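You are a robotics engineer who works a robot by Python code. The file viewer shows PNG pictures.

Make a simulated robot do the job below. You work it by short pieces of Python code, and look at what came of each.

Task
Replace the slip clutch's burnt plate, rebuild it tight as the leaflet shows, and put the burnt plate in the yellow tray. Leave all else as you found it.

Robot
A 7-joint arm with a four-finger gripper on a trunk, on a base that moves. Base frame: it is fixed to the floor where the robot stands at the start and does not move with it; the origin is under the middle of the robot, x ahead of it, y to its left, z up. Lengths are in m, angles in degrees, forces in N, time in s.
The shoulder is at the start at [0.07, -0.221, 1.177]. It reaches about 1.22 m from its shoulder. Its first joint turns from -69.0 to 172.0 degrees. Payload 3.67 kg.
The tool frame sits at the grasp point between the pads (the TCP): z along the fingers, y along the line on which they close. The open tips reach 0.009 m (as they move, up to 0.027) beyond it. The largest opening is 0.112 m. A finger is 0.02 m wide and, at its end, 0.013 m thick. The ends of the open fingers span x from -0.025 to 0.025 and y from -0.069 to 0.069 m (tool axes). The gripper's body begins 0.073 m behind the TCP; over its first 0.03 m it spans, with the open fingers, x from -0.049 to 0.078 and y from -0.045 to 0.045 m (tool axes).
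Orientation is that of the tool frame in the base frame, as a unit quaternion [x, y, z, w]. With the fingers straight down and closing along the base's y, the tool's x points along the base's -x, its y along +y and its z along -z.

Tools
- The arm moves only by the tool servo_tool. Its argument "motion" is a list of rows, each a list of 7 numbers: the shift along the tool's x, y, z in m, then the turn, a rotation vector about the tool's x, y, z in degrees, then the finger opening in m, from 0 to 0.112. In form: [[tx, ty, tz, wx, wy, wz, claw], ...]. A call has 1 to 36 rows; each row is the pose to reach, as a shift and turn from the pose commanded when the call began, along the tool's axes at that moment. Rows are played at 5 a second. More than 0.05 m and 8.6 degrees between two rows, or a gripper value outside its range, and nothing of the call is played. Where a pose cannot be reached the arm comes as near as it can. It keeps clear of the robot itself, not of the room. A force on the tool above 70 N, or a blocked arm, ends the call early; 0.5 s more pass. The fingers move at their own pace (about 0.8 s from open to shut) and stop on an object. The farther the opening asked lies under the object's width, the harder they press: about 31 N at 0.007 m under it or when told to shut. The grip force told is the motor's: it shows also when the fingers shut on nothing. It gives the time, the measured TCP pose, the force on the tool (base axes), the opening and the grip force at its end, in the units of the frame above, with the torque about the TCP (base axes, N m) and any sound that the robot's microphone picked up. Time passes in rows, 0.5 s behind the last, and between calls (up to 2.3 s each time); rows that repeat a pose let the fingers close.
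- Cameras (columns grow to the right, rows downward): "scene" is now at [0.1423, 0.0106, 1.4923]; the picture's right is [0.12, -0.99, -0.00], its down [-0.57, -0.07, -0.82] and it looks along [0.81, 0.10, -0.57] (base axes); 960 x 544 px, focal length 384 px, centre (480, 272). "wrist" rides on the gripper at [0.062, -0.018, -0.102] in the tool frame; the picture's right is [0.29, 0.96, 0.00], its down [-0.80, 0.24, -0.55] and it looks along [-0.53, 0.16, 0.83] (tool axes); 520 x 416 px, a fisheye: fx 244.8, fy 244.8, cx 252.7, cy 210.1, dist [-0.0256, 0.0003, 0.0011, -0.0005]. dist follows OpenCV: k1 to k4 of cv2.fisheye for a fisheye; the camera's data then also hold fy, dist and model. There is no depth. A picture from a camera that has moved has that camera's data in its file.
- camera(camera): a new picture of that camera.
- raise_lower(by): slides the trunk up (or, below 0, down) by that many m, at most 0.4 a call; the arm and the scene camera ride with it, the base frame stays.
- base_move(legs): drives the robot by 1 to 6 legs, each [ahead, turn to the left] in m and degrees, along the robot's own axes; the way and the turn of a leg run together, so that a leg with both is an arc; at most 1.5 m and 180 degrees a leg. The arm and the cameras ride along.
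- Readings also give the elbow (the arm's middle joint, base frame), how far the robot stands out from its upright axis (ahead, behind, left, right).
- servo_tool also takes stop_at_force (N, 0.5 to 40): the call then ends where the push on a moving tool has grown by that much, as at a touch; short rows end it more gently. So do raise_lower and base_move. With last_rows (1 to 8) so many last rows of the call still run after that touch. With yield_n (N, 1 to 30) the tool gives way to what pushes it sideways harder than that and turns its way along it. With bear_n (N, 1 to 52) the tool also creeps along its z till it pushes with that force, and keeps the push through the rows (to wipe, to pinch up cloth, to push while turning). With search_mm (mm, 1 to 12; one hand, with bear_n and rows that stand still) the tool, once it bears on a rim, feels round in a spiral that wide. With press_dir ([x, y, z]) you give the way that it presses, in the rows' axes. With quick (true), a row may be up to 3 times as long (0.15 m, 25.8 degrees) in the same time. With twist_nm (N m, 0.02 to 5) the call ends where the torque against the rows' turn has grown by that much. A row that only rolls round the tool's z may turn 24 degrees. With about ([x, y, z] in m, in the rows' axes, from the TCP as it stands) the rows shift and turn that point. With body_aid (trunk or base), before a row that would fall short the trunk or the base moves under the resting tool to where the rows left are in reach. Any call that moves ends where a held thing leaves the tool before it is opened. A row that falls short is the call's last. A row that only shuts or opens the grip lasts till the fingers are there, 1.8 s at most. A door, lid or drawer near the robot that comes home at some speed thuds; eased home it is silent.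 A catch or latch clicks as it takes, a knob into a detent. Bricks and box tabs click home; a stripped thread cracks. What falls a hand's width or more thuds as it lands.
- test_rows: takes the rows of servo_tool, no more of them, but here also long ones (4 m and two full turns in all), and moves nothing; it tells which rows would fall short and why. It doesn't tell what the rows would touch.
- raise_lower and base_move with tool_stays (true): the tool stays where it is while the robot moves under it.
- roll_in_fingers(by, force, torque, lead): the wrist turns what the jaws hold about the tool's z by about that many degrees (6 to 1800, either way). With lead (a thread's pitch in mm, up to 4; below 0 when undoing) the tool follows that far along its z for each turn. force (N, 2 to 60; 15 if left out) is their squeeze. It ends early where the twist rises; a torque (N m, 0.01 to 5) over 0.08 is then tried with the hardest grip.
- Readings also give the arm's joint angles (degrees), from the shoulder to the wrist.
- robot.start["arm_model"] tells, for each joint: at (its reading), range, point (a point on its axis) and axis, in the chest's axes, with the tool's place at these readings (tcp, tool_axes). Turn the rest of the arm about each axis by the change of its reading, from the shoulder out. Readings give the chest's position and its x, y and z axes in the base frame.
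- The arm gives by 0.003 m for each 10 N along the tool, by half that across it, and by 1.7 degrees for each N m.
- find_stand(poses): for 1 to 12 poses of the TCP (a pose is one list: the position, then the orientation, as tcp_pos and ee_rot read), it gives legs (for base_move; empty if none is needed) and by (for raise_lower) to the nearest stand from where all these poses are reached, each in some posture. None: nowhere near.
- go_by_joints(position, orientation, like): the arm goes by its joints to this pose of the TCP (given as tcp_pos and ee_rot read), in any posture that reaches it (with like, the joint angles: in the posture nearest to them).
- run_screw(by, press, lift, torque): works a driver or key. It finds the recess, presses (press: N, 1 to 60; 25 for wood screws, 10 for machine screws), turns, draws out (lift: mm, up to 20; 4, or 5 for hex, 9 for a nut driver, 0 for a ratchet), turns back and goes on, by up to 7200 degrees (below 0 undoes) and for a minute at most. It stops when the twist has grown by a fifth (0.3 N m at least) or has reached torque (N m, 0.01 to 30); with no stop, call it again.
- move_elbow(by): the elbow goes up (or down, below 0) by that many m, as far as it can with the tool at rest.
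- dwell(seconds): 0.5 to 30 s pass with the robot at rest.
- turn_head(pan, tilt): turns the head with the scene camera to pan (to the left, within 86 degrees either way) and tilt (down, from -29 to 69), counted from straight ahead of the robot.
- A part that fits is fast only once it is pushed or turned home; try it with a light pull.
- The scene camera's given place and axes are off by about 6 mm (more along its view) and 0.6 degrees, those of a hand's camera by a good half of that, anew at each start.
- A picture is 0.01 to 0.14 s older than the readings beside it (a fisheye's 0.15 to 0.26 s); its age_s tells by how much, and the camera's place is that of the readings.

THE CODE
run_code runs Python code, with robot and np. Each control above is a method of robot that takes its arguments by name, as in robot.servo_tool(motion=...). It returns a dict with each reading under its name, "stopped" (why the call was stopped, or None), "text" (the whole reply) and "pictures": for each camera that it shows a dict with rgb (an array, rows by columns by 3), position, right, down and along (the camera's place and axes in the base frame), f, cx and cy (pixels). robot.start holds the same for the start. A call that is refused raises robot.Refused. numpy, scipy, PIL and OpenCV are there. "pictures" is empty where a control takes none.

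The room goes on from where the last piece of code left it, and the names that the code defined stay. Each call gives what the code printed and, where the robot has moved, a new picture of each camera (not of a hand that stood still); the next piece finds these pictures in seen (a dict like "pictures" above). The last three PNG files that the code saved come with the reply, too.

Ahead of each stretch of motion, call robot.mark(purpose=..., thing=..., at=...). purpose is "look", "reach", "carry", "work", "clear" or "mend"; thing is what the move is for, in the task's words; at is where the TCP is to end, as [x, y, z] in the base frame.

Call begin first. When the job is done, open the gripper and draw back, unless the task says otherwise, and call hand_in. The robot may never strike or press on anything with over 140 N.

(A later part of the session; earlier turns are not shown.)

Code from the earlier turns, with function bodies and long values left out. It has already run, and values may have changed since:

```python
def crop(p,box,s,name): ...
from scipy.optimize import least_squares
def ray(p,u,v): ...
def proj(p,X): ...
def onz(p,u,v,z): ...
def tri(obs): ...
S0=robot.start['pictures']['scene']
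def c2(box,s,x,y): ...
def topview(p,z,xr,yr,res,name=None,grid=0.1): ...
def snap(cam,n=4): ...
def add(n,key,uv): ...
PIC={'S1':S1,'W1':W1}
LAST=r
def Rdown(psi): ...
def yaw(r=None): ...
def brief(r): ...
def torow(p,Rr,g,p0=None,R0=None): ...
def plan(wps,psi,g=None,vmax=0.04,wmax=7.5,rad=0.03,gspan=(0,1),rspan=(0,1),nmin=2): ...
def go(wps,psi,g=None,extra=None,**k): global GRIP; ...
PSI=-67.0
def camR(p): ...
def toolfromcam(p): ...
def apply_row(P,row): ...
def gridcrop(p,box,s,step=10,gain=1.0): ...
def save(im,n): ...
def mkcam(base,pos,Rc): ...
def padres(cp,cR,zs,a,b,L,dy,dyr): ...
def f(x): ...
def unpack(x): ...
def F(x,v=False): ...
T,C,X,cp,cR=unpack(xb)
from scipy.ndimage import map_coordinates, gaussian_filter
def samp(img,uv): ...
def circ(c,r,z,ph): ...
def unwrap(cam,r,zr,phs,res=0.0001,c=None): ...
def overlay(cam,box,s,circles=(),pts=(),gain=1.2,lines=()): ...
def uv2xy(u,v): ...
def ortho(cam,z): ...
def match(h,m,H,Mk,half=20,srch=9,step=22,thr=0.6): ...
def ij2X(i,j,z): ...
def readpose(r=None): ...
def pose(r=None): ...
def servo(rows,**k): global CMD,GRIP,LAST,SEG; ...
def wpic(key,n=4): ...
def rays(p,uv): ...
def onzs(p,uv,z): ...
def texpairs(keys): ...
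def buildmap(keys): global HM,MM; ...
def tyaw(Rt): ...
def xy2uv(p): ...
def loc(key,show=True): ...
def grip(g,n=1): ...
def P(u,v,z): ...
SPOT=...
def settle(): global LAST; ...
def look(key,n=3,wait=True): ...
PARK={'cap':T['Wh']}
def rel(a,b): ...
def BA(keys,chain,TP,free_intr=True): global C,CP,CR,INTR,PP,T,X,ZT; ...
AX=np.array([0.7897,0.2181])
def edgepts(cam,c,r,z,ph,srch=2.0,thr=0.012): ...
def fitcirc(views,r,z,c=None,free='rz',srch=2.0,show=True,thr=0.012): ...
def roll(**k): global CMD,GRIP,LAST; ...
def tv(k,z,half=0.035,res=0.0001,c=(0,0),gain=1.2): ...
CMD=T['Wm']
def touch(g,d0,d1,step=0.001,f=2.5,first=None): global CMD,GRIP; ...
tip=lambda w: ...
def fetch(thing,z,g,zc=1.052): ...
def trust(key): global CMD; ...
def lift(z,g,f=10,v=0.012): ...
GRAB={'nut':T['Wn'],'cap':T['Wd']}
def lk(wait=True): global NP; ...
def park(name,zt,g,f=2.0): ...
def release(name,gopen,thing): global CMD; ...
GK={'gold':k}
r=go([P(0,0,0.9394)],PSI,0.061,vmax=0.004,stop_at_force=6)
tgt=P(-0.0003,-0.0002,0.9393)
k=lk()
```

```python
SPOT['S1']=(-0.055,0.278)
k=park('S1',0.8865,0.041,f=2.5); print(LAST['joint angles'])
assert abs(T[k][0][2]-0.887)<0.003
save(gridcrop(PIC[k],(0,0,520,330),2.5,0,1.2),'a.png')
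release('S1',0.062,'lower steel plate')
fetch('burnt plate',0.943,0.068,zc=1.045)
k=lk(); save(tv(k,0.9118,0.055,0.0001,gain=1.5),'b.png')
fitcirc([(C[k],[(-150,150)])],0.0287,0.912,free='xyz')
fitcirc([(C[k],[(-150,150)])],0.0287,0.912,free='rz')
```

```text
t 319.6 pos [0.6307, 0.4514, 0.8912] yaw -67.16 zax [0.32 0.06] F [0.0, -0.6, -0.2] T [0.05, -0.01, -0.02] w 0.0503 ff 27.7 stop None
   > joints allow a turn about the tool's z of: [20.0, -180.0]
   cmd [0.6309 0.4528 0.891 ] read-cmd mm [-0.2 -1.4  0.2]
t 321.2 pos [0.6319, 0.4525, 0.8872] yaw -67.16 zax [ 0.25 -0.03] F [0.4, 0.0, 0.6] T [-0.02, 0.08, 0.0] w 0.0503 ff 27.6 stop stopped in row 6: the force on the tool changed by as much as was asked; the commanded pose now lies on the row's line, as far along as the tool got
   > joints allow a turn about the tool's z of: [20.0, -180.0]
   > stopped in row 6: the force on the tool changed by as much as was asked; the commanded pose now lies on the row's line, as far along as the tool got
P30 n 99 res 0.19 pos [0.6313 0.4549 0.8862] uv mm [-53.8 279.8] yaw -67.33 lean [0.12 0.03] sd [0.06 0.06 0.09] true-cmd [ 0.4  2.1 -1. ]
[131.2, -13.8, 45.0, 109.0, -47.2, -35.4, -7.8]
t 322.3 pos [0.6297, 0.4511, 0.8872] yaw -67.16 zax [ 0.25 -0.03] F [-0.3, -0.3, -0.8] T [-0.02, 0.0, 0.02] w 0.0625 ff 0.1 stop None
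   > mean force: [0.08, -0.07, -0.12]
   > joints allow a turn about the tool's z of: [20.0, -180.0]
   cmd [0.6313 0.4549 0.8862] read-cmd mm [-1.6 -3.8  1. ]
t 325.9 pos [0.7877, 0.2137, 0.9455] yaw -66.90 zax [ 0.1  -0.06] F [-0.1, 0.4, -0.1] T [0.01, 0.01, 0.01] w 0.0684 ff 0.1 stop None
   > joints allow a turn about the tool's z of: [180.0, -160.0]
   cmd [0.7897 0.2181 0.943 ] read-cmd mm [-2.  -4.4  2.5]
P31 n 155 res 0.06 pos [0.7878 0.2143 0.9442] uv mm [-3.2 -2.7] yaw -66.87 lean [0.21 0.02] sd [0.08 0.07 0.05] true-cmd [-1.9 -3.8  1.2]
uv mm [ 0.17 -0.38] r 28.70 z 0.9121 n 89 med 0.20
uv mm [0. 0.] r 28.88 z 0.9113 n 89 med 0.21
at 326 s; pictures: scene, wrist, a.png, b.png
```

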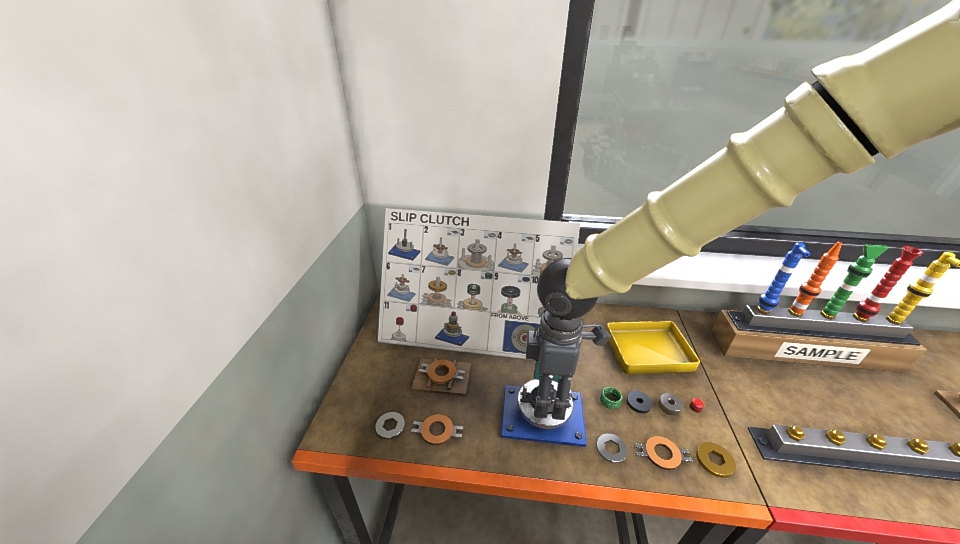

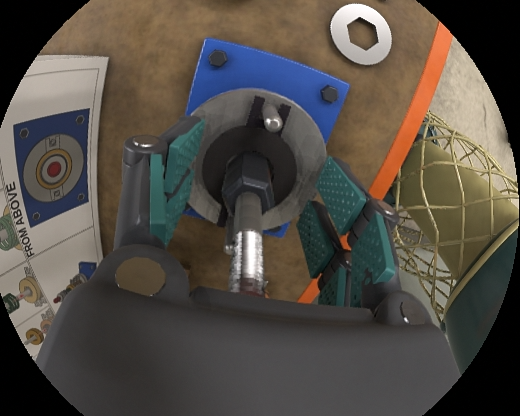

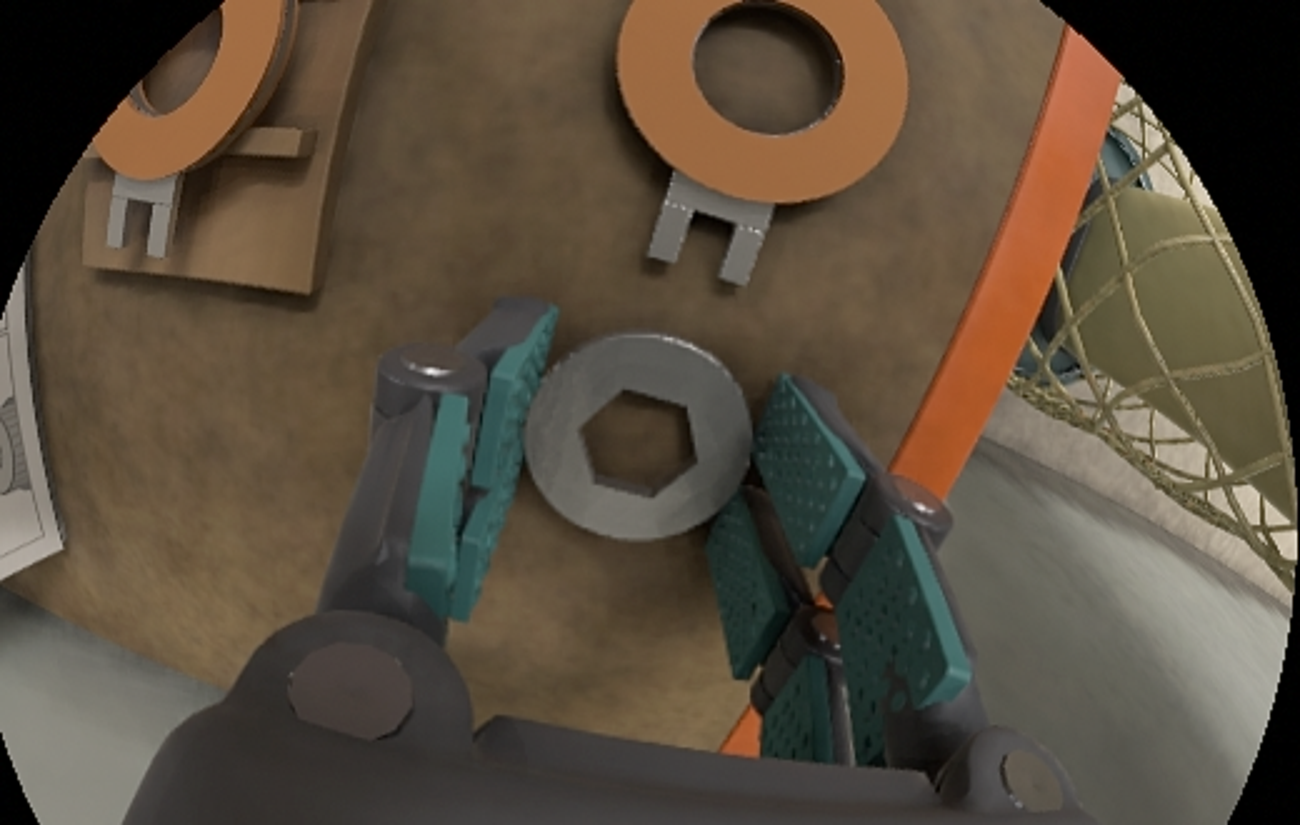

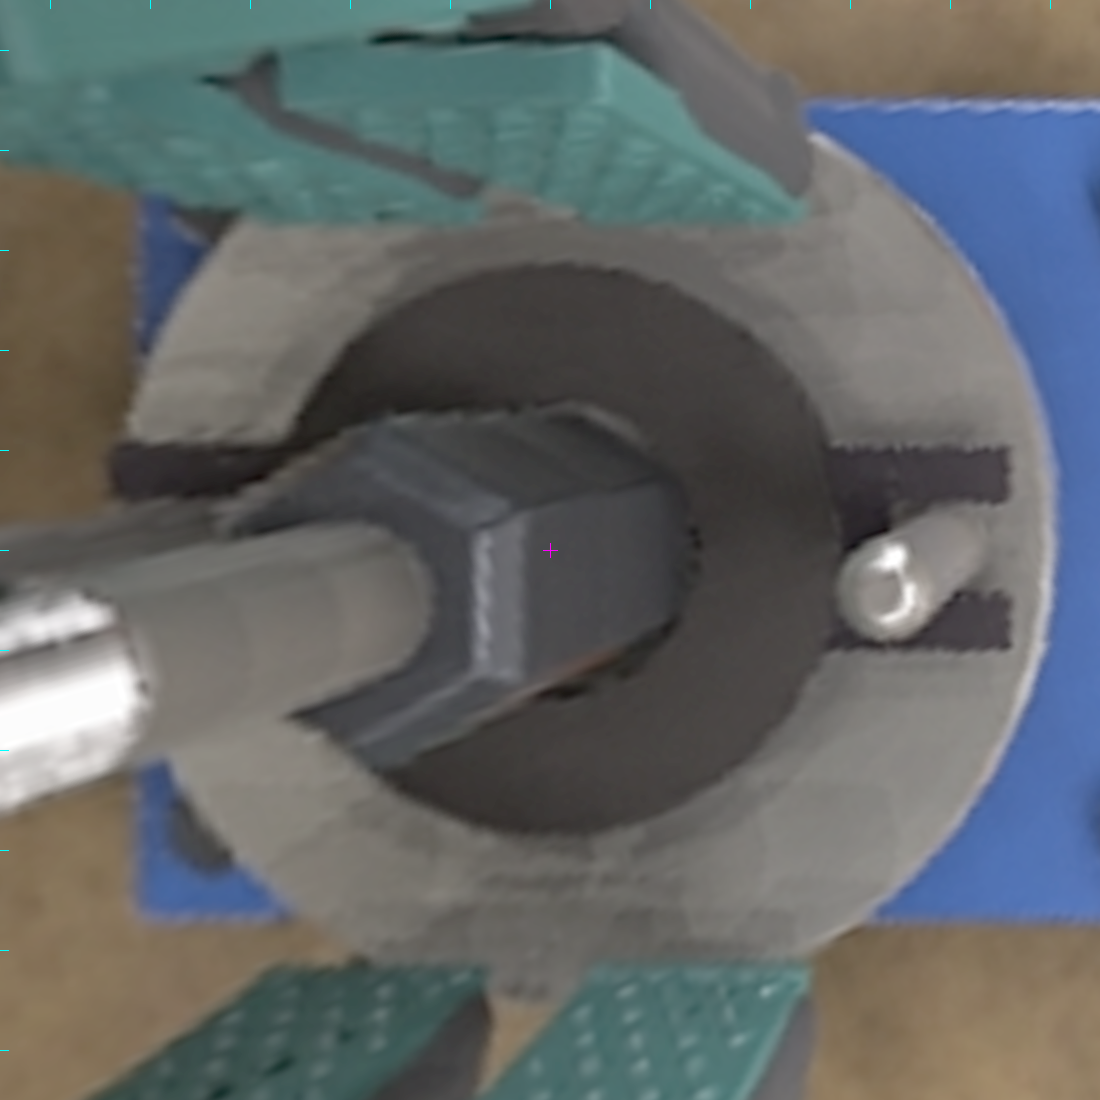

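```python
trust('P31')
r=go([P(-0.0003,-0.0003,0.939),P(-0.0003,-0.0003,0.9338)],PSI,0.065,vmax=0.0025,rad=0.003,stop_at_force=4)
k=lk(); brief(LAST)
```

```text
t 328.2 pos [0.7922, 0.219, 0.9346] yaw -67.41 zax [0.16 0.03] F [-2.8, 0.8, 2.0] T [-0.08, -0.14, 0.0] w 0.0645 ff 0.1 stop None
   > joints allow a turn about the tool's z of: [170.0, -160.0]
   cmd [0.7895 0.2177 0.9338] read-cmd mm [2.7 1.3 0.8]
P32 n 124 res 0.06 pos [0.7905 0.2192 0.9334] uv mm [1.2 0.7] yaw -67.39 lean [0.24 0.04] sd [0.1  0.07 0.05] true-cmd [ 1.   1.5 -0.4]
t 328.7 pos [0.7924, 0.2189, 0.9346] yaw -67.41 zax [0.16 0.03] F [-1.0, -0.2, 0.6] T [-0.01, -0.03, -0.01] w 0.0645 ff 0.0 stop None
   > mean force: [-0.39, 0.35, 0.78]
at 329 s; pictures: scene, wrist
```

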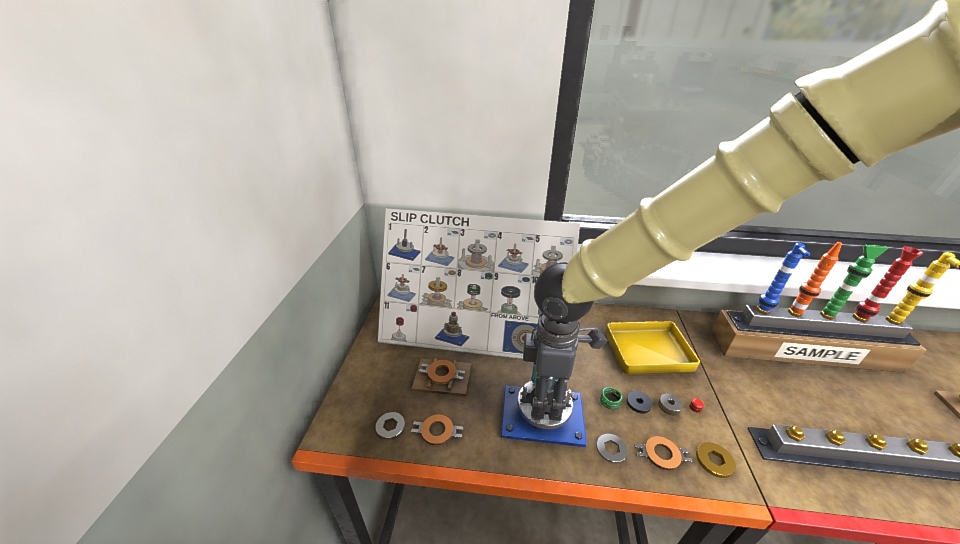

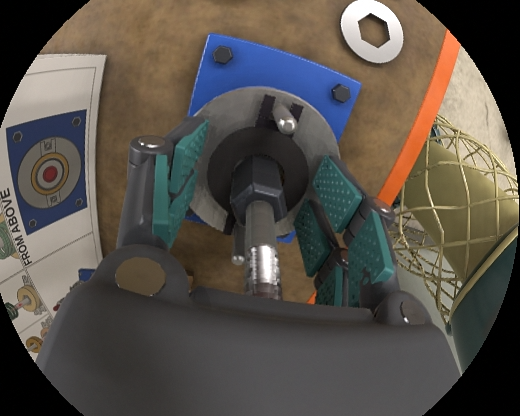

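```python
trust('P32')
tgt=P(0.0004,0.0002,0.9338)
servo([torow(tgt,CMD[1],0.060),torow(tgt,CMD[1],0.047),torow(tgt,CMD[1],0.047)])
k=lk(); GRAB['burnt']=T[k]; GK['burnt']=k
assert 0.054<LAST['grip_width']<0.058
tray=np.mean([onz(C['W1'],*p,0.888) for p in [(193,118),(282,124),(274,191),(191,182)]],0); print(tray,xy2uv(tray))
print([np.round(xy2uv(tri([(C['W1'],*a),(C['S1'],*b)])[0]),3).tolist()+[round(tri([(C['W1'],*a),(C['S1'],*b)])[0][2],3)] for a,b in [((193,118),(699,364)),((282,124),(627,366)),((274,191),(607,324)),((191,182),(672,321))]])
robot.mark(purpose="carry",thing="burnt plate",at=[tray[0],tray[1],0.89])
lift(1.045,0.047,v=0.015)
k=lk(); save(gridcrop(PIC[k],(170,30,350,290),5,0,1.3),'b.png')
save(gridcrop(snap('scene'),(505,330,595,440),10,0,1.0),'a.png')
save(tv('W1',0.885,0.11,0.00025,c=xy2uv(tray)),'c.png')
```

```text
t 329.6 pos [0.7906, 0.2174, 0.9347] yaw -67.41 zax [ 0. -0.] F [-0.1, -0.9, 0.8] T [-0.03, 0.06, 0.06] w 0.0558 ff 31.0 stop None
   > mean force: [-0.8, 0.1, 0.43]
   > joints allow a turn about the tool's z of: [170.0, -160.0]
   cmd [0.79   0.2184 0.9338] read-cmd mm [ 0.6 -1.   0.9]
P33 n 139 res 0.06 pos [0.79   0.2183 0.9336] uv mm [0.4 0.1] yaw -67.39 lean [ 0.05 -0.04] sd [0.09 0.06 0.05] true-cmd [ 0.  -0.1 -0.2]
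[1.0586 0.0735 0.888 ] [ 0.1914 -0.2378]
[[0.145, -0.327, np.float64(0.88)], [0.111, -0.171, np.float64(0.89)], [0.24, -0.146, np.float64(0.891)], [0.275, -0.307, np.float64(0.88)]]
t 335.1 pos [0.7925, 0.2189, 1.0458] yaw -67.41 zax [0.16 0.03] F [0.1, 0.7, -0.3] T [0.0, 0.01, -0.01] w 0.0558 ff 30.6 stop None
   > joints allow a turn about the tool's z of: [180.0, -160.0]
   cmd [0.79   0.2184 1.045 ] read-cmd mm [2.5 0.5 0.8]
P34 n 268 res 0.04 pos [0.792  0.2191 1.0461] uv mm [2.6 0. ] yaw -67.39 lean [0.18 0.03] sd [0.13 0.11 0.06] true-cmd [2.  0.7 1.1]
at 336 s; pictures: scene, wrist, b.png, a.png, c.png
```

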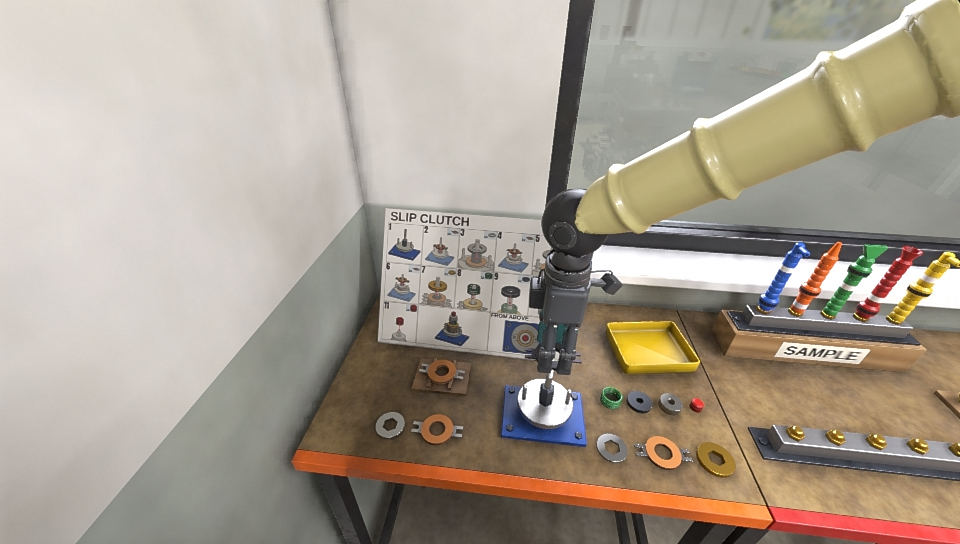

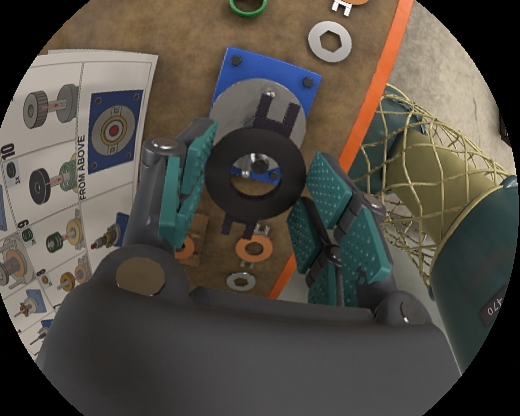

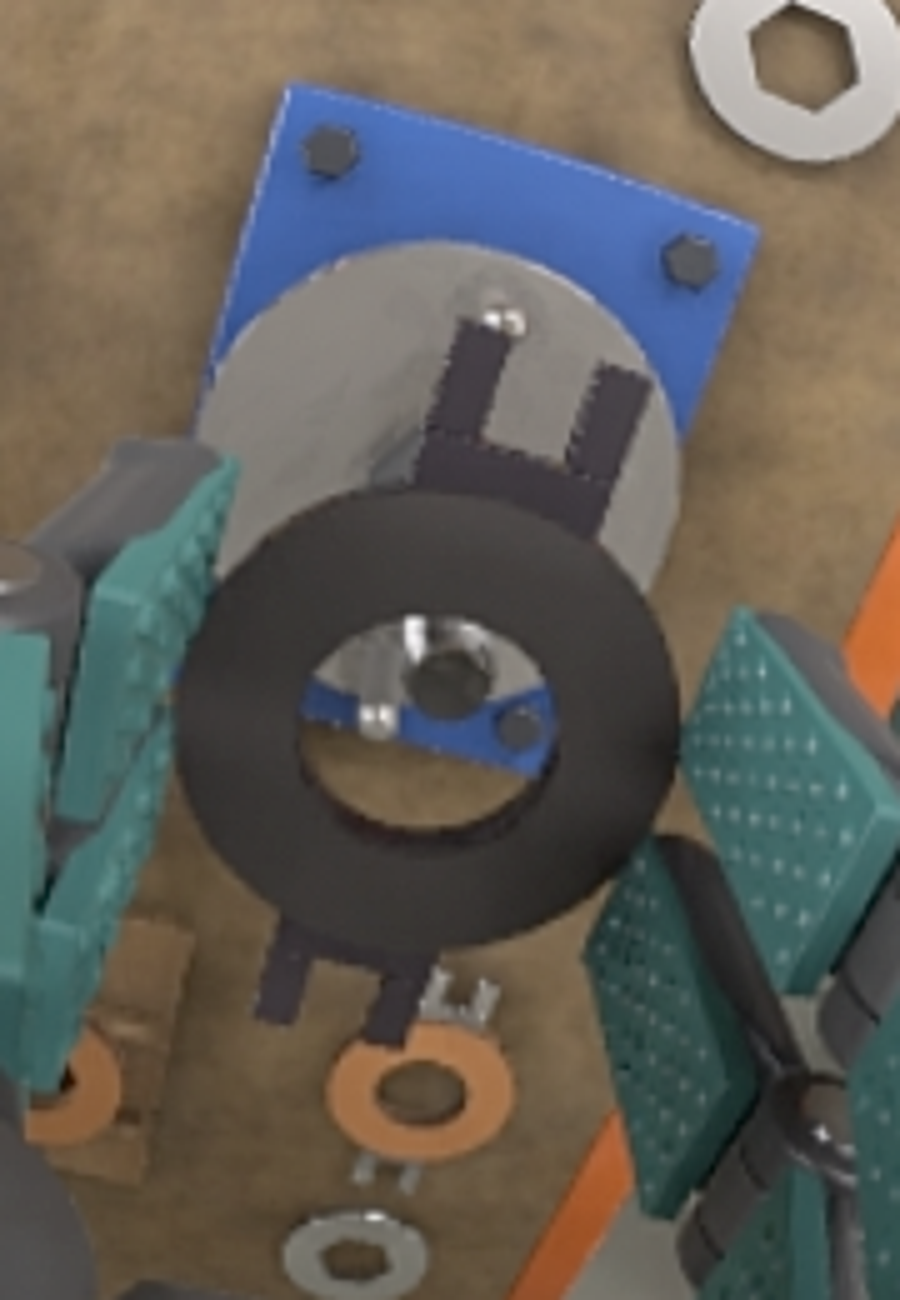

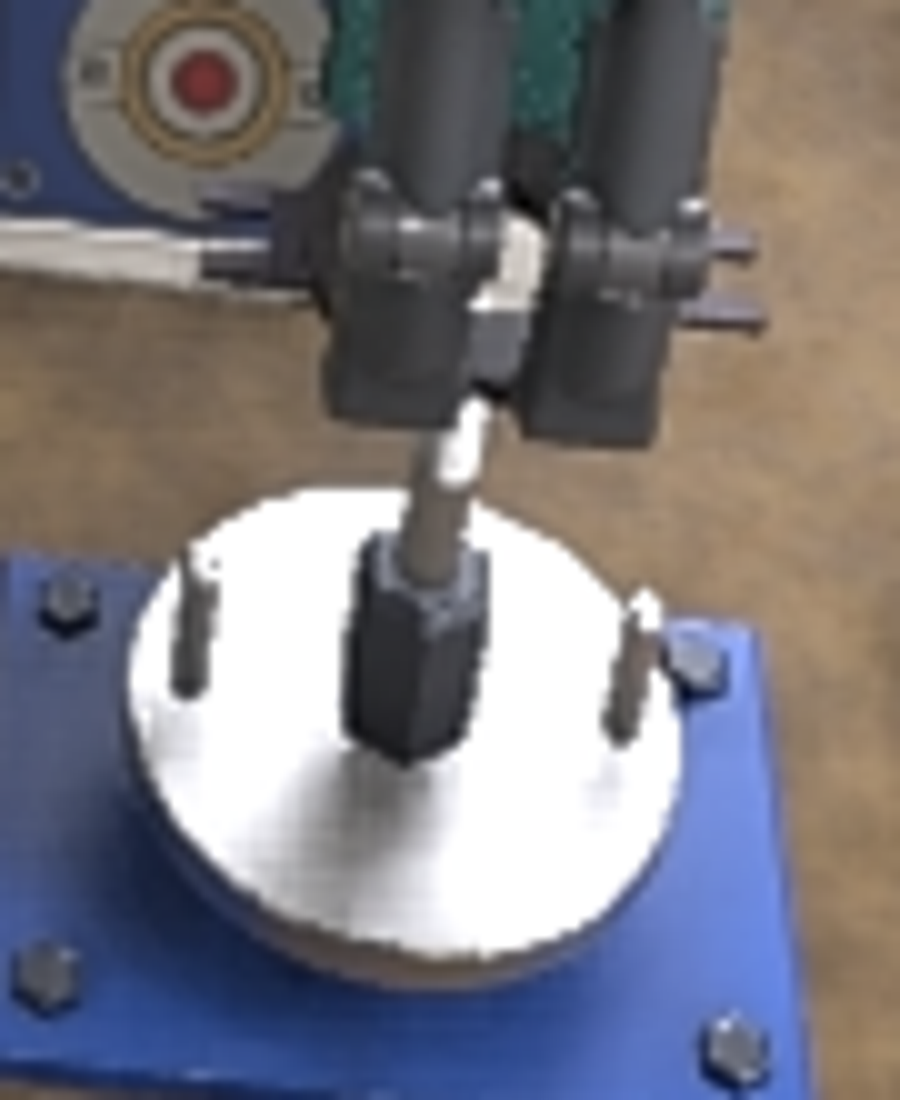

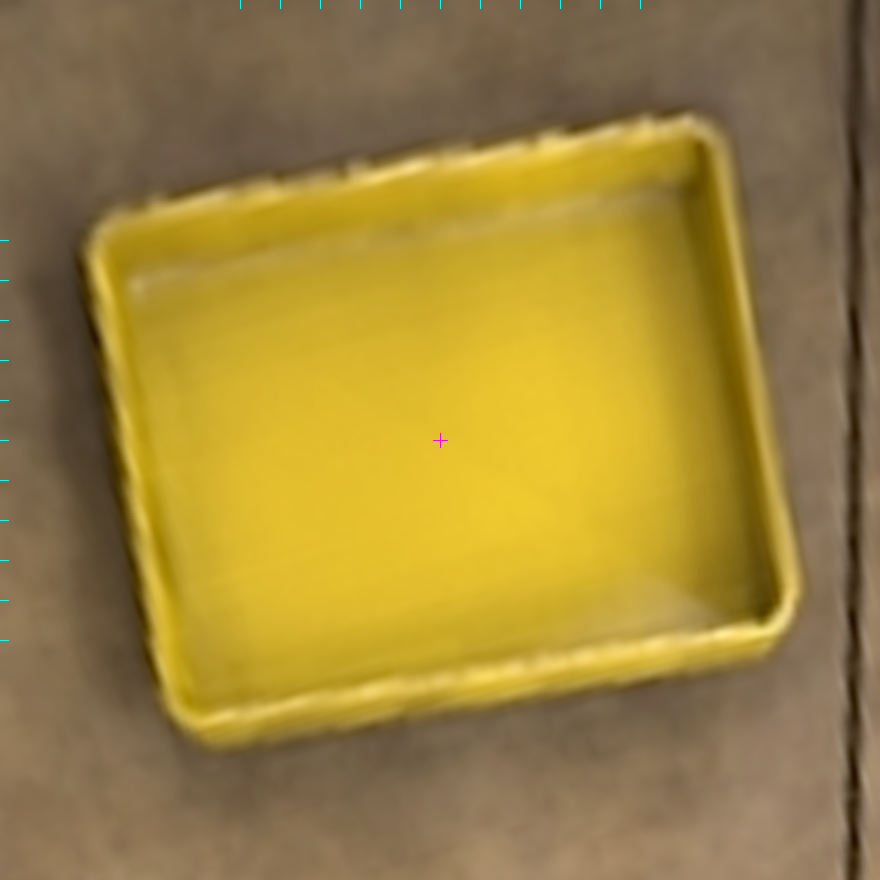

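```python
trust('P34')
s=(0.194,-0.238)
rows=plan([P(0.04,-0.14,1.046),P(*s,0.98),P(*s,0.897)],PSI+10,rad=[0.07,0.05],rspan=(0.2,0.8))
print(robot.test_rows(motion=rows)['text'])
servo(rows)
r=touch(0.047,0.002,0.012,f=2.5)
k=lk(); PARK['burnt']=T[k]
```

```text
every row is in reach
t 338.8 pos [1.0593, 0.0729, 0.8963] yaw -56.82 zax [-0.1   0.05] F [-0.1, 0.6, -0.1] T [0.02, 0.01, 0.02] w 0.0558 ff 30.5 stop None
   > joints allow a turn about the tool's z of: [310.0, -110.0]
   cmd [1.061  0.0743 0.897 ] read-cmd mm [-1.7 -1.4 -0.7]
t 340.2 pos [1.0588, 0.0724, 0.8921] yaw -56.82 zax [-0.1   0.05] F [1.0, 0.1, -1.2] T [-0.02, 0.01, -0.02] w 0.0558 ff 30.1 stop stopped in row 5: the force on the tool changed by as much as was asked; the commanded pose now lies on the row's line, as far along as the tool got
   > joints allow a turn about the tool's z of: [310.0, -110.0]
   > stopped in row 5: the force on the tool changed by as much as was asked; the commanded pose now lies on the row's line, as far along as the tool got
P35 n 103 res 0.15 pos [1.0596 0.0743 0.8912] uv mm [ 192.7 -237.5] yaw -56.70 lean [-0.12  0.04] sd [0.08 0.07 0.06] true-cmd [-1.4 -0.1 -0.9]
at 341 s; pictures: scene, wrist
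```

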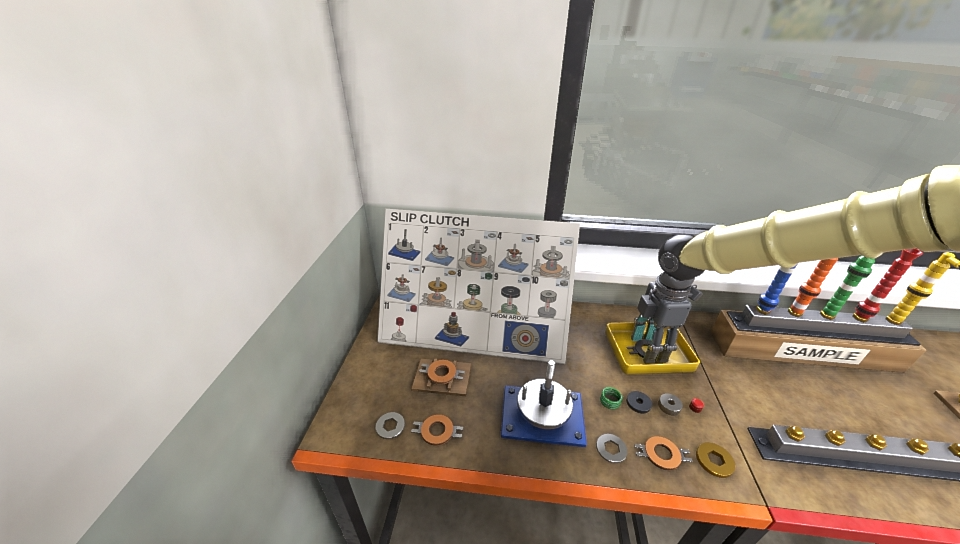

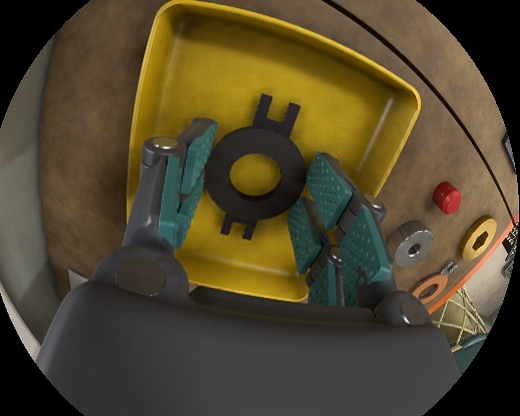

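```python
sp=xy2uv(X['spare']); print(sp)
v=fitcirc([(C['P25'],[(-180,180)]),(C['P30'],[(-180,-100),(100,180)])],0.0287,0.881,c=X['spare'][:2],free='xyz')
save(np.hstack([tv('P25',0.880,0.06,0.0002,c=sp),tv('S1',0.880,0.06,0.0002,c=sp)]),'a.png')
save(tv('P25',0.865,0.06,0.0002,c=xy2uv(T['P25'][0])),'b.png')
# leaflet corners
for n,a,b in [('BL',(377,342),None),('BR',(565.5,362),(335,151))]:
    print(n,xy2uv(onz(C['S1'],*a,0.859)))
o=tri([(C['S1'],*c2((370,200),6,1258,143)),(S0,*c2((235,170),6,1103,43))]);print(xy2uv(o[0]),o[0][2],o[1])
o=tri([(C['S1'],*c2((370,200),6,90,48)),(S0,*c2((235,170),6,38,131))]);print(xy2uv(o[0]),o[0][2],o[1])
```

```text
[0.0658 0.2055]
uv mm [ 65.71 206.21] r 28.70 z 0.8813 n 160 med 0.20
BL [0.1475 0.3716]
BR [ 0.1383 -0.0519]
[ 0.2377 -0.0456] 1.1418486741381524 [array([-1.1,  0.4]), array([ 0.8, -0.4])]
[0.2918 0.3653] 1.1276649338895837 [array([-1. , -0.6]), array([1.2, 0.4])]
at 341 s; pictures: a.png, b.png
```

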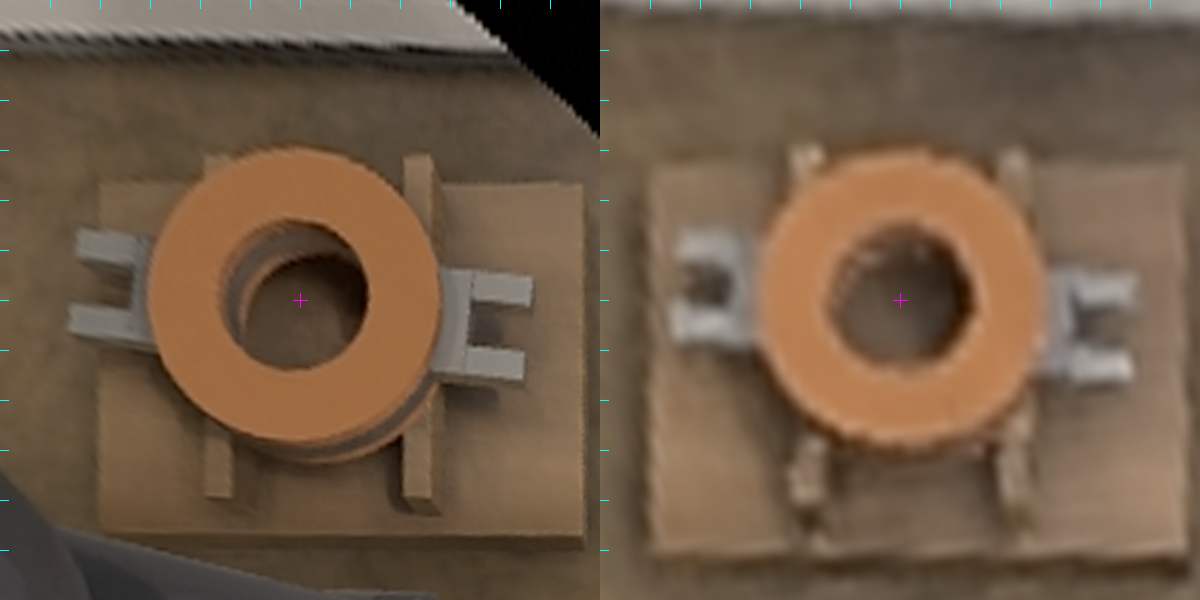

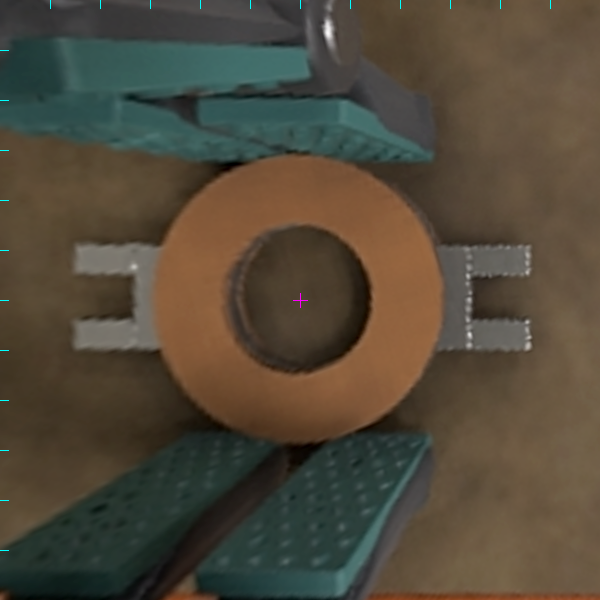

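```python
release('burnt',0.067,'burnt plate')
robot.mark(purpose="reach",thing="new friction plate",at=list(P(0.0657,0.206,0.9035)))
rows=plan([CMD[0]+[0,0,0.10],P(0.04,-0.13,1.055),P(0.03,0.07,1.055),P(0.0657,0.206,0.99),P(0.0657,0.206,0.916)],-73.0,0.070,rad=[0.06,0.07,0.07,0.05])
print(len(rows),robot.test_rows(motion=rows)['text'])
servo(rows)
k=lk()
v=fitcirc([(C[k],[(-180,180)])],0.0287,0.8813,c=X['spare'][:2],free='xyz')
v=fitcirc([(C[k],[(-180,180)])],0.0287,0.8813,c=X['spare'][:2],free='xy')
save(tv(k,0.880,0.055,0.0001,c=xy2uv(v[:2])),'a.png')
```

```text
t 341.3 pos [1.0606, 0.0737, 0.8921] yaw -56.82 zax [-0.26  0.01] F [-0.5, -0.4, 0.4] T [0.01, -0.01, 0.01] w 0.0672 ff 0.2 stop None
   > mean force: [0.27, 0.1, 0.24]
   > joints allow a turn about the tool's z of: [310.0, -110.0]
   cmd [1.0596 0.0743 0.8912] read-cmd mm [ 1.  -0.6  0.9]
23 every row is in reach
t 346.4 pos [0.7671, 0.4328, 0.919] yaw -72.76 zax [-0.44  0.18] F [0.2, 0.5, -0.1] T [0.05, 0.01, 0.02] w 0.07 ff 0.0 stop None
   > joints allow a turn about the tool's z of: [80.0, -170.0]
   cmd [0.7701 0.4334 0.916 ] read-cmd mm [-3.  -0.6  3. ]
P36 n 122 res 0.11 pos [0.7678 0.4346 0.9172] uv mm [ 64. 208.] yaw -72.86 lean [-0.32 -0.01] sd [0.09 0.08 0.1 ] true-cmd [-2.3  1.2  1.2]
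uv mm [ 65.9 205.5] r 28.70 z 0.8823 n 120 med 0.11
uv mm [ 65.85 205.93] r 28.70 z 0.8813 n 120 med 0.29
at 347 s; pictures: scene, wrist, a.png
```

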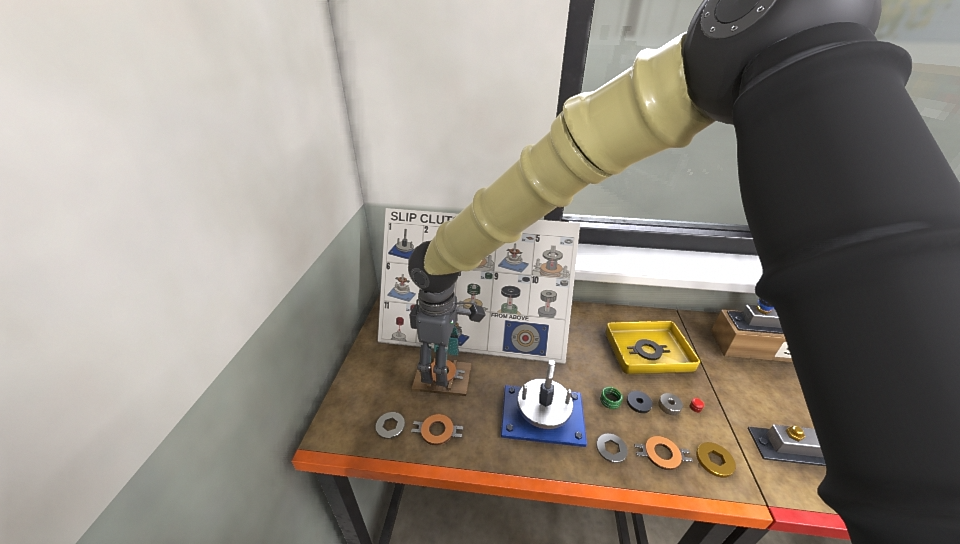

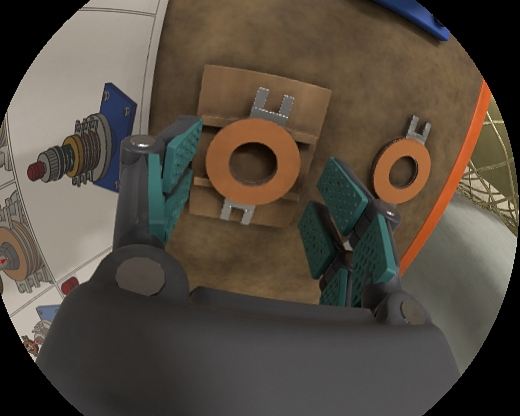

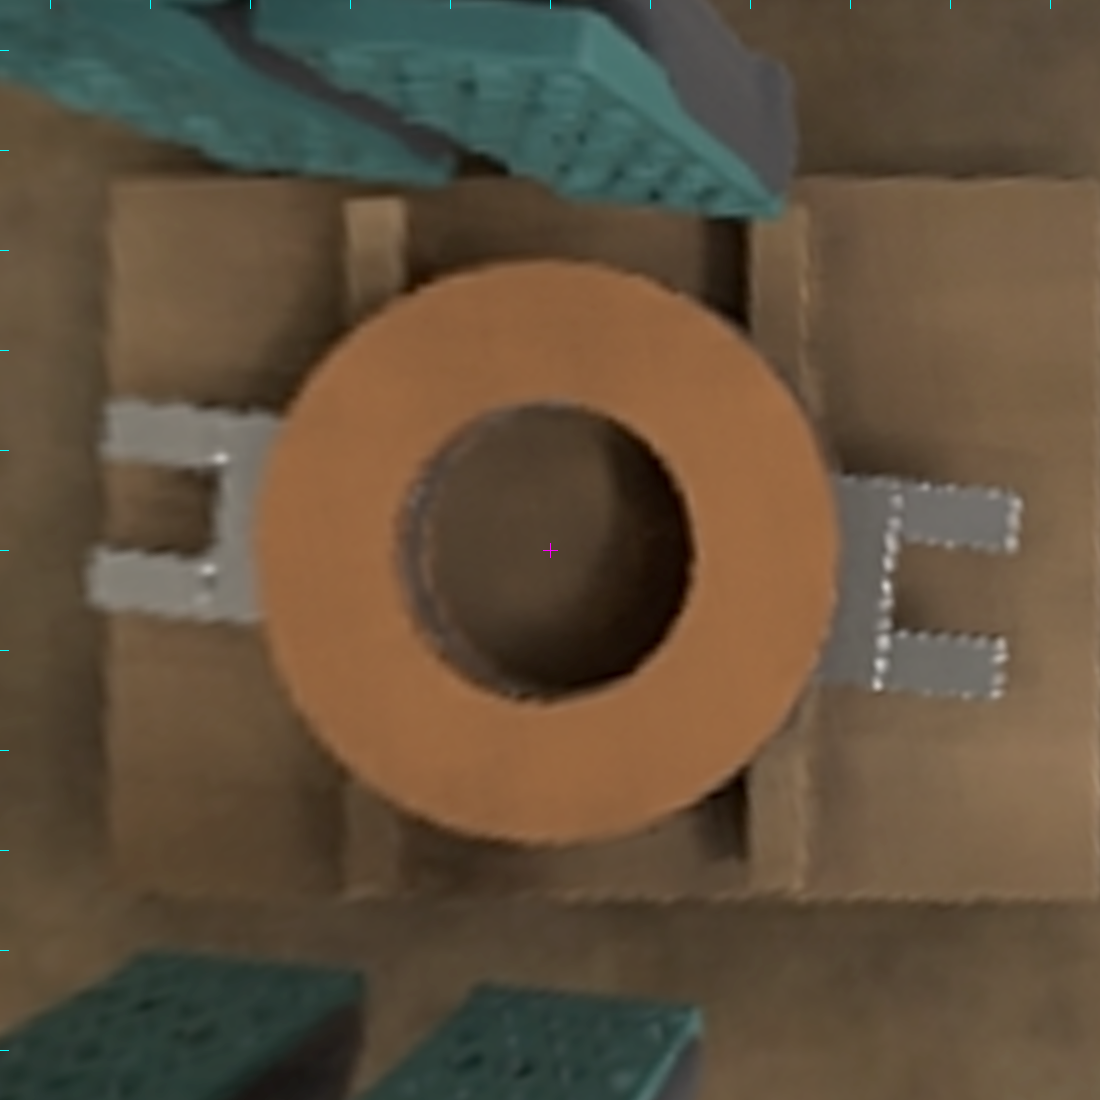

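```python
trust('P36')
go([P(0.0656,0.2059,0.911),P(0.0656,0.2059,0.9042)],-72.9,0.067,vmax=0.004,rad=0.004)
k=lk()
v=fitcirc([(C[k],[(-180,180)])],0.0287,0.882,c=X['spare'][:2],free='xyz')
print('rel',T[k][1].inv().apply(np.r_[v[:2],v[3]]-T[k][0])*1000)
```

```text
t 348.2 pos [0.7716, 0.4303, 0.9042] yaw -72.75 zax [ 0.34 -0.11] F [0.1, -0.1, -0.3] T [-0.02, 0.03, 0.01] w 0.0673 ff 0.1 stop None
   > joints allow a turn about the tool's z of: [80.0, -170.0]
   cmd [0.77   0.4333 0.9042] read-cmd mm [ 1.6 -3.   0. ]
P37 n 111 res 0.12 pos [0.7708 0.4333 0.9045] uv mm [ 66.3 205.6] yaw -72.88 lean [ 0.35 -0.15] sd [0.07 0.07 0.1 ] true-cmd [ 0.8 -0.   0.3]
uv mm [ 65.94 205.63] r 28.70 z 0.8822 n 117 med 0.11
rel [-0.1344  0.4786 22.3417]
at 349 s; pictures: scene, wrist
```

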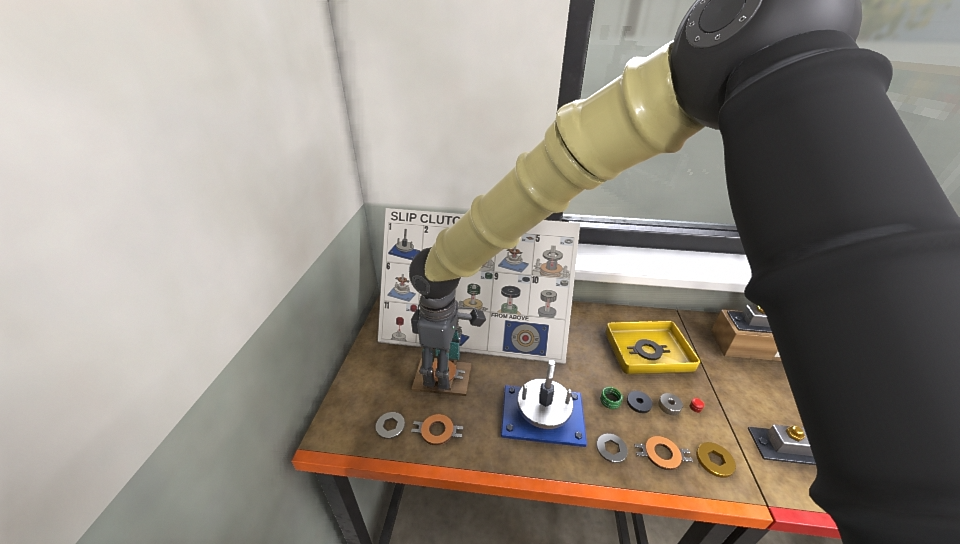

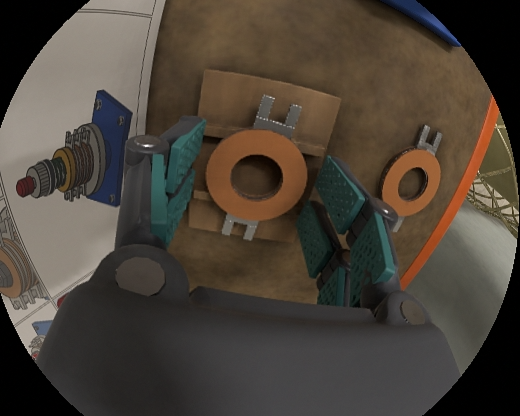

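```python
def fitshape(k,kind,z,c0,yaw0=None,show=True):
    """fit centre and heading of ears or a hexagonal hole on plane z"""
    cam=C[k]; img=gaussian_filter(np.sqrt(cam['rgb'].astype(float)/255),(0.5,0.5,0))
    if kind=='ears':
        L=[((x,s*y),(0,s)) for x in list(np.arange(-0.044,-0.0355,0.001))+list(np.arange(0.036,0.0445,0.001)) for y in(0.0046,0.0104) for s in(-1,1)]
    else:
        L=[]
        for a in np.radians(np.arange(0,360,60)):
            n=np.array([np.cos(a),np.sin(a)]);t=np.array([-n[1],n[0]])
            L+=[(tuple(n*0.0122+t*s),tuple(n)) for s in np.linspace(-0.0055,0.0055,9)]
    p=np.array([a for a,b in L]);n=np.array([b for a,b in L],float)
    x=np.array([c0[0],c0[1],np.radians(tyaw(T[k][1]) if yaw0 is None else yaw0),0.])
    rot=lambda a:np.array([[np.cos(a),-np.sin(a)],[np.sin(a),np.cos(a)]])
    for it in range(3):
        Pw=x[:2]+p@rot(x[2]).T; Nw=n@rot(x[2]).T; ds=np.arange(-1.2,1.21,0.05)*0.001*(1 if it==0 else 0.6)
        f=lambda d:samp(img,proj(cam,np.c_[(Pw[:,None]+Nw[:,None]*(ds[None,:,None]+d)).reshape(-1,2),np.full(len(p)*len(ds),z)]).reshape(len(p),len(ds),2))
        g=np.linalg.norm(f(0.0003)-f(-0.0003),axis=-1); j=g.argmax(1); ok=(j>0)&(j<len(ds)-1)&(g.max(1)>0.015)
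        Q=(Pw+Nw*ds[j][:,None])[ok]
        s=least_squares(lambda y:(((y[:2]+p[ok]@rot(y[2]).T)-Q)*Nw[ok]).sum(1)*1000+y[3]*1000,x,loss='cauchy',f_scale=0.2,x_scale=0.001)
        if kind=='ears': s.x[:2]=x[:2]+rot(x[2])[:,1]*((s.x[:2]-x[:2])@rot(x[2])[:,1])
        x=s.x
    if show: print(kind,'uv mm',np.round(xy2uv(x[:2])*1000,2),'yaw %.2f'%np.degrees(x[2]),'rel %.2f'%(np.degrees(x[2])-tyaw(T[k][1])),'grow %.2f'%(x[3]*1000),'n',ok.sum(),'med %.2f'%np.median(abs(s.fun)))
    return x
def held(k,r,zrel,arcs=[(-180,-125),(-55,-25),(25,55),(125,180)],free='xy'):
    t=T[k]; c=t[0]+t[1].apply([0,0,zrel])
    return fitcirc([(C[k],arcs)],r,c[2],c=c[:2],free=free)
print('references, seated before removal')
for k,z in(('P11',0.9355),('P21',0.9235),('P31',0.9115)): fitshape(k,'ears',z,AX,PSI)
for k,z in(('P6',0.9445),('P7',0.9445),('P16',0.929),('P26',0.917)): fitshape(k,'hex',z,AX,PSI)
print('held after removal')
for k,zr in(('P14',0.0213),('P24',0.0211),('P34',0.0216)):
    v=held(k,0.0287,zr,free='xyz'); print('  tcp',np.round(xy2uv(T[k][0])*1000,2),'zrel',T[k][0][2]-v[3]); fitshape(k,'ears',v[3]-0.001,v[:2])
grip(0.047)
k=lk()
robot.mark(purpose="carry",thing="new friction plate",at=list(P(0,0,0.934)))
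def bring(z,psi=PSI,zc=1.05):
    u,v=xy2uv(CMD[0]); q=min(1,0.085/np.hypot(u,v))
    go([CMD[0]+[0,0,0.07],P(u*q,v*q,zc),P(0,0,zc),P(0,0,z)],psi,rad=[0.05,0.04,0.012],vmax=0.033,rspan=(0.1,0.7))
assert 0.054<LAST['grip_width']<0.058
bring(0.986)
k=lk(); v=held(k,0.0287,0.0222,free='xyz'); print(T[k][0][2]-v[3]); fitshape(k,'ears',v[3]-0.001,v[:2])
save(gridcrop(PIC[k],(170,30,350,290),5,0,1.2),'b.png')
```

```text
references, seated before removal
ears uv mm [0.62 0.  ] yaw -66.85 rel 0.29 grow 0.24 n 58 med 0.23
ears uv mm [0.32 0.  ] yaw -67.23 rel -0.41 grow -0.00 n 64 med 0.22
ears uv mm [0.36 0.  ] yaw -67.37 rel -0.50 grow -0.20 n 57 med 0.16
hex uv mm [0.05 0.22] yaw -66.74 rel 0.03 grow 0.04 n 46 med 0.13
hex uv mm [0.03 0.2 ] yaw -66.49 rel 0.28 grow 0.09 n 48 med 0.11
hex uv mm [0.03 0.16] yaw -68.19 rel -1.35 grow 0.22 n 36 med 0.13
hex uv mm [ 0.01 -0.14] yaw -66.88 rel 0.42 grow 0.09 n 35 med 0.13
held after removal
uv mm [ 0.46 -0.63] r 28.70 z 1.0246 n 58 med 0.11
  tcp [-0.08 -0.3 ] zrel 0.021068295705634066
ears uv mm [ 0.61 -0.63] yaw -67.41 rel -0.58 grow -0.08 n 67 med 0.23
uv mm [1.89 1.08] r 28.70 z 1.0254 n 55 med 0.12
  tcp [1.34 0.86] zrel 0.020846909786292
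ears uv mm [2.01 1.08] yaw -67.21 rel 0.11 grow -0.04 n 71 med 0.19
uv mm [ 3.44 -1.04] r 28.70 z 1.0255 n 50 med 0.24
  tcp [2.55 0.03] zrel 0.020639691301222562
ears uv mm [ 3.48 -1.04] yaw -67.40 rel -0.01 grow -0.25 n 68 med 0.19
t 349.3 pos [0.7711, 0.43, 0.9042] yaw -72.75 zax [ 0.34 -0.11] F [0.3, -0.3, 0.8] T [0.01, 0.0, 0.03] w 0.0566 ff 25.5 stop None
   > mean force: [-0.04, 0.12, 0.25]
   > joints allow a turn about the tool's z of: [80.0, -170.0]
   cmd [0.77   0.4333 0.9042] read-cmd mm [ 1.1 -3.3  0. ]
P38 n 106 res 0.12 pos [0.7705 0.4329 0.9043] uv mm [ 65.9 205.3] yaw -72.86 lean [ 0.31 -0.17] sd [0.07 0.07 0.1 ] true-cmd [ 0.5 -0.4  0.1]
t 353.3 pos [0.7912, 0.2165, 0.9868] yaw -67.16 zax [ 0.03 -0.16] F [0.0, -0.3, -0.6] T [0.01, 0.0, -0.01] w 0.0566 ff 25.5 stop None
   > joints allow a turn about the tool's z of: [170.0, -160.0]
   cmd [0.7897 0.2181 0.986 ] read-cmd mm [ 1.5 -1.6  0.8]
P39 n 197 res 0.04 pos [0.7905 0.2175 0.9866] uv mm [ 0.5 -0.8] yaw -67.05 lean [ 0.07 -0.21] sd [0.11 0.09 0.05] true-cmd [ 0.8 -0.6  0.6]
uv mm [ 1.02 -0.53] r 28.70 z 0.9643 n 45 med 0.14
0.022314466677012534
ears uv mm [ 1.02 -0.53] yaw -67.43 rel -0.38 grow -0.18 n 67 med 0.24
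at 354 s; pictures: scene, wrist, b.png
```

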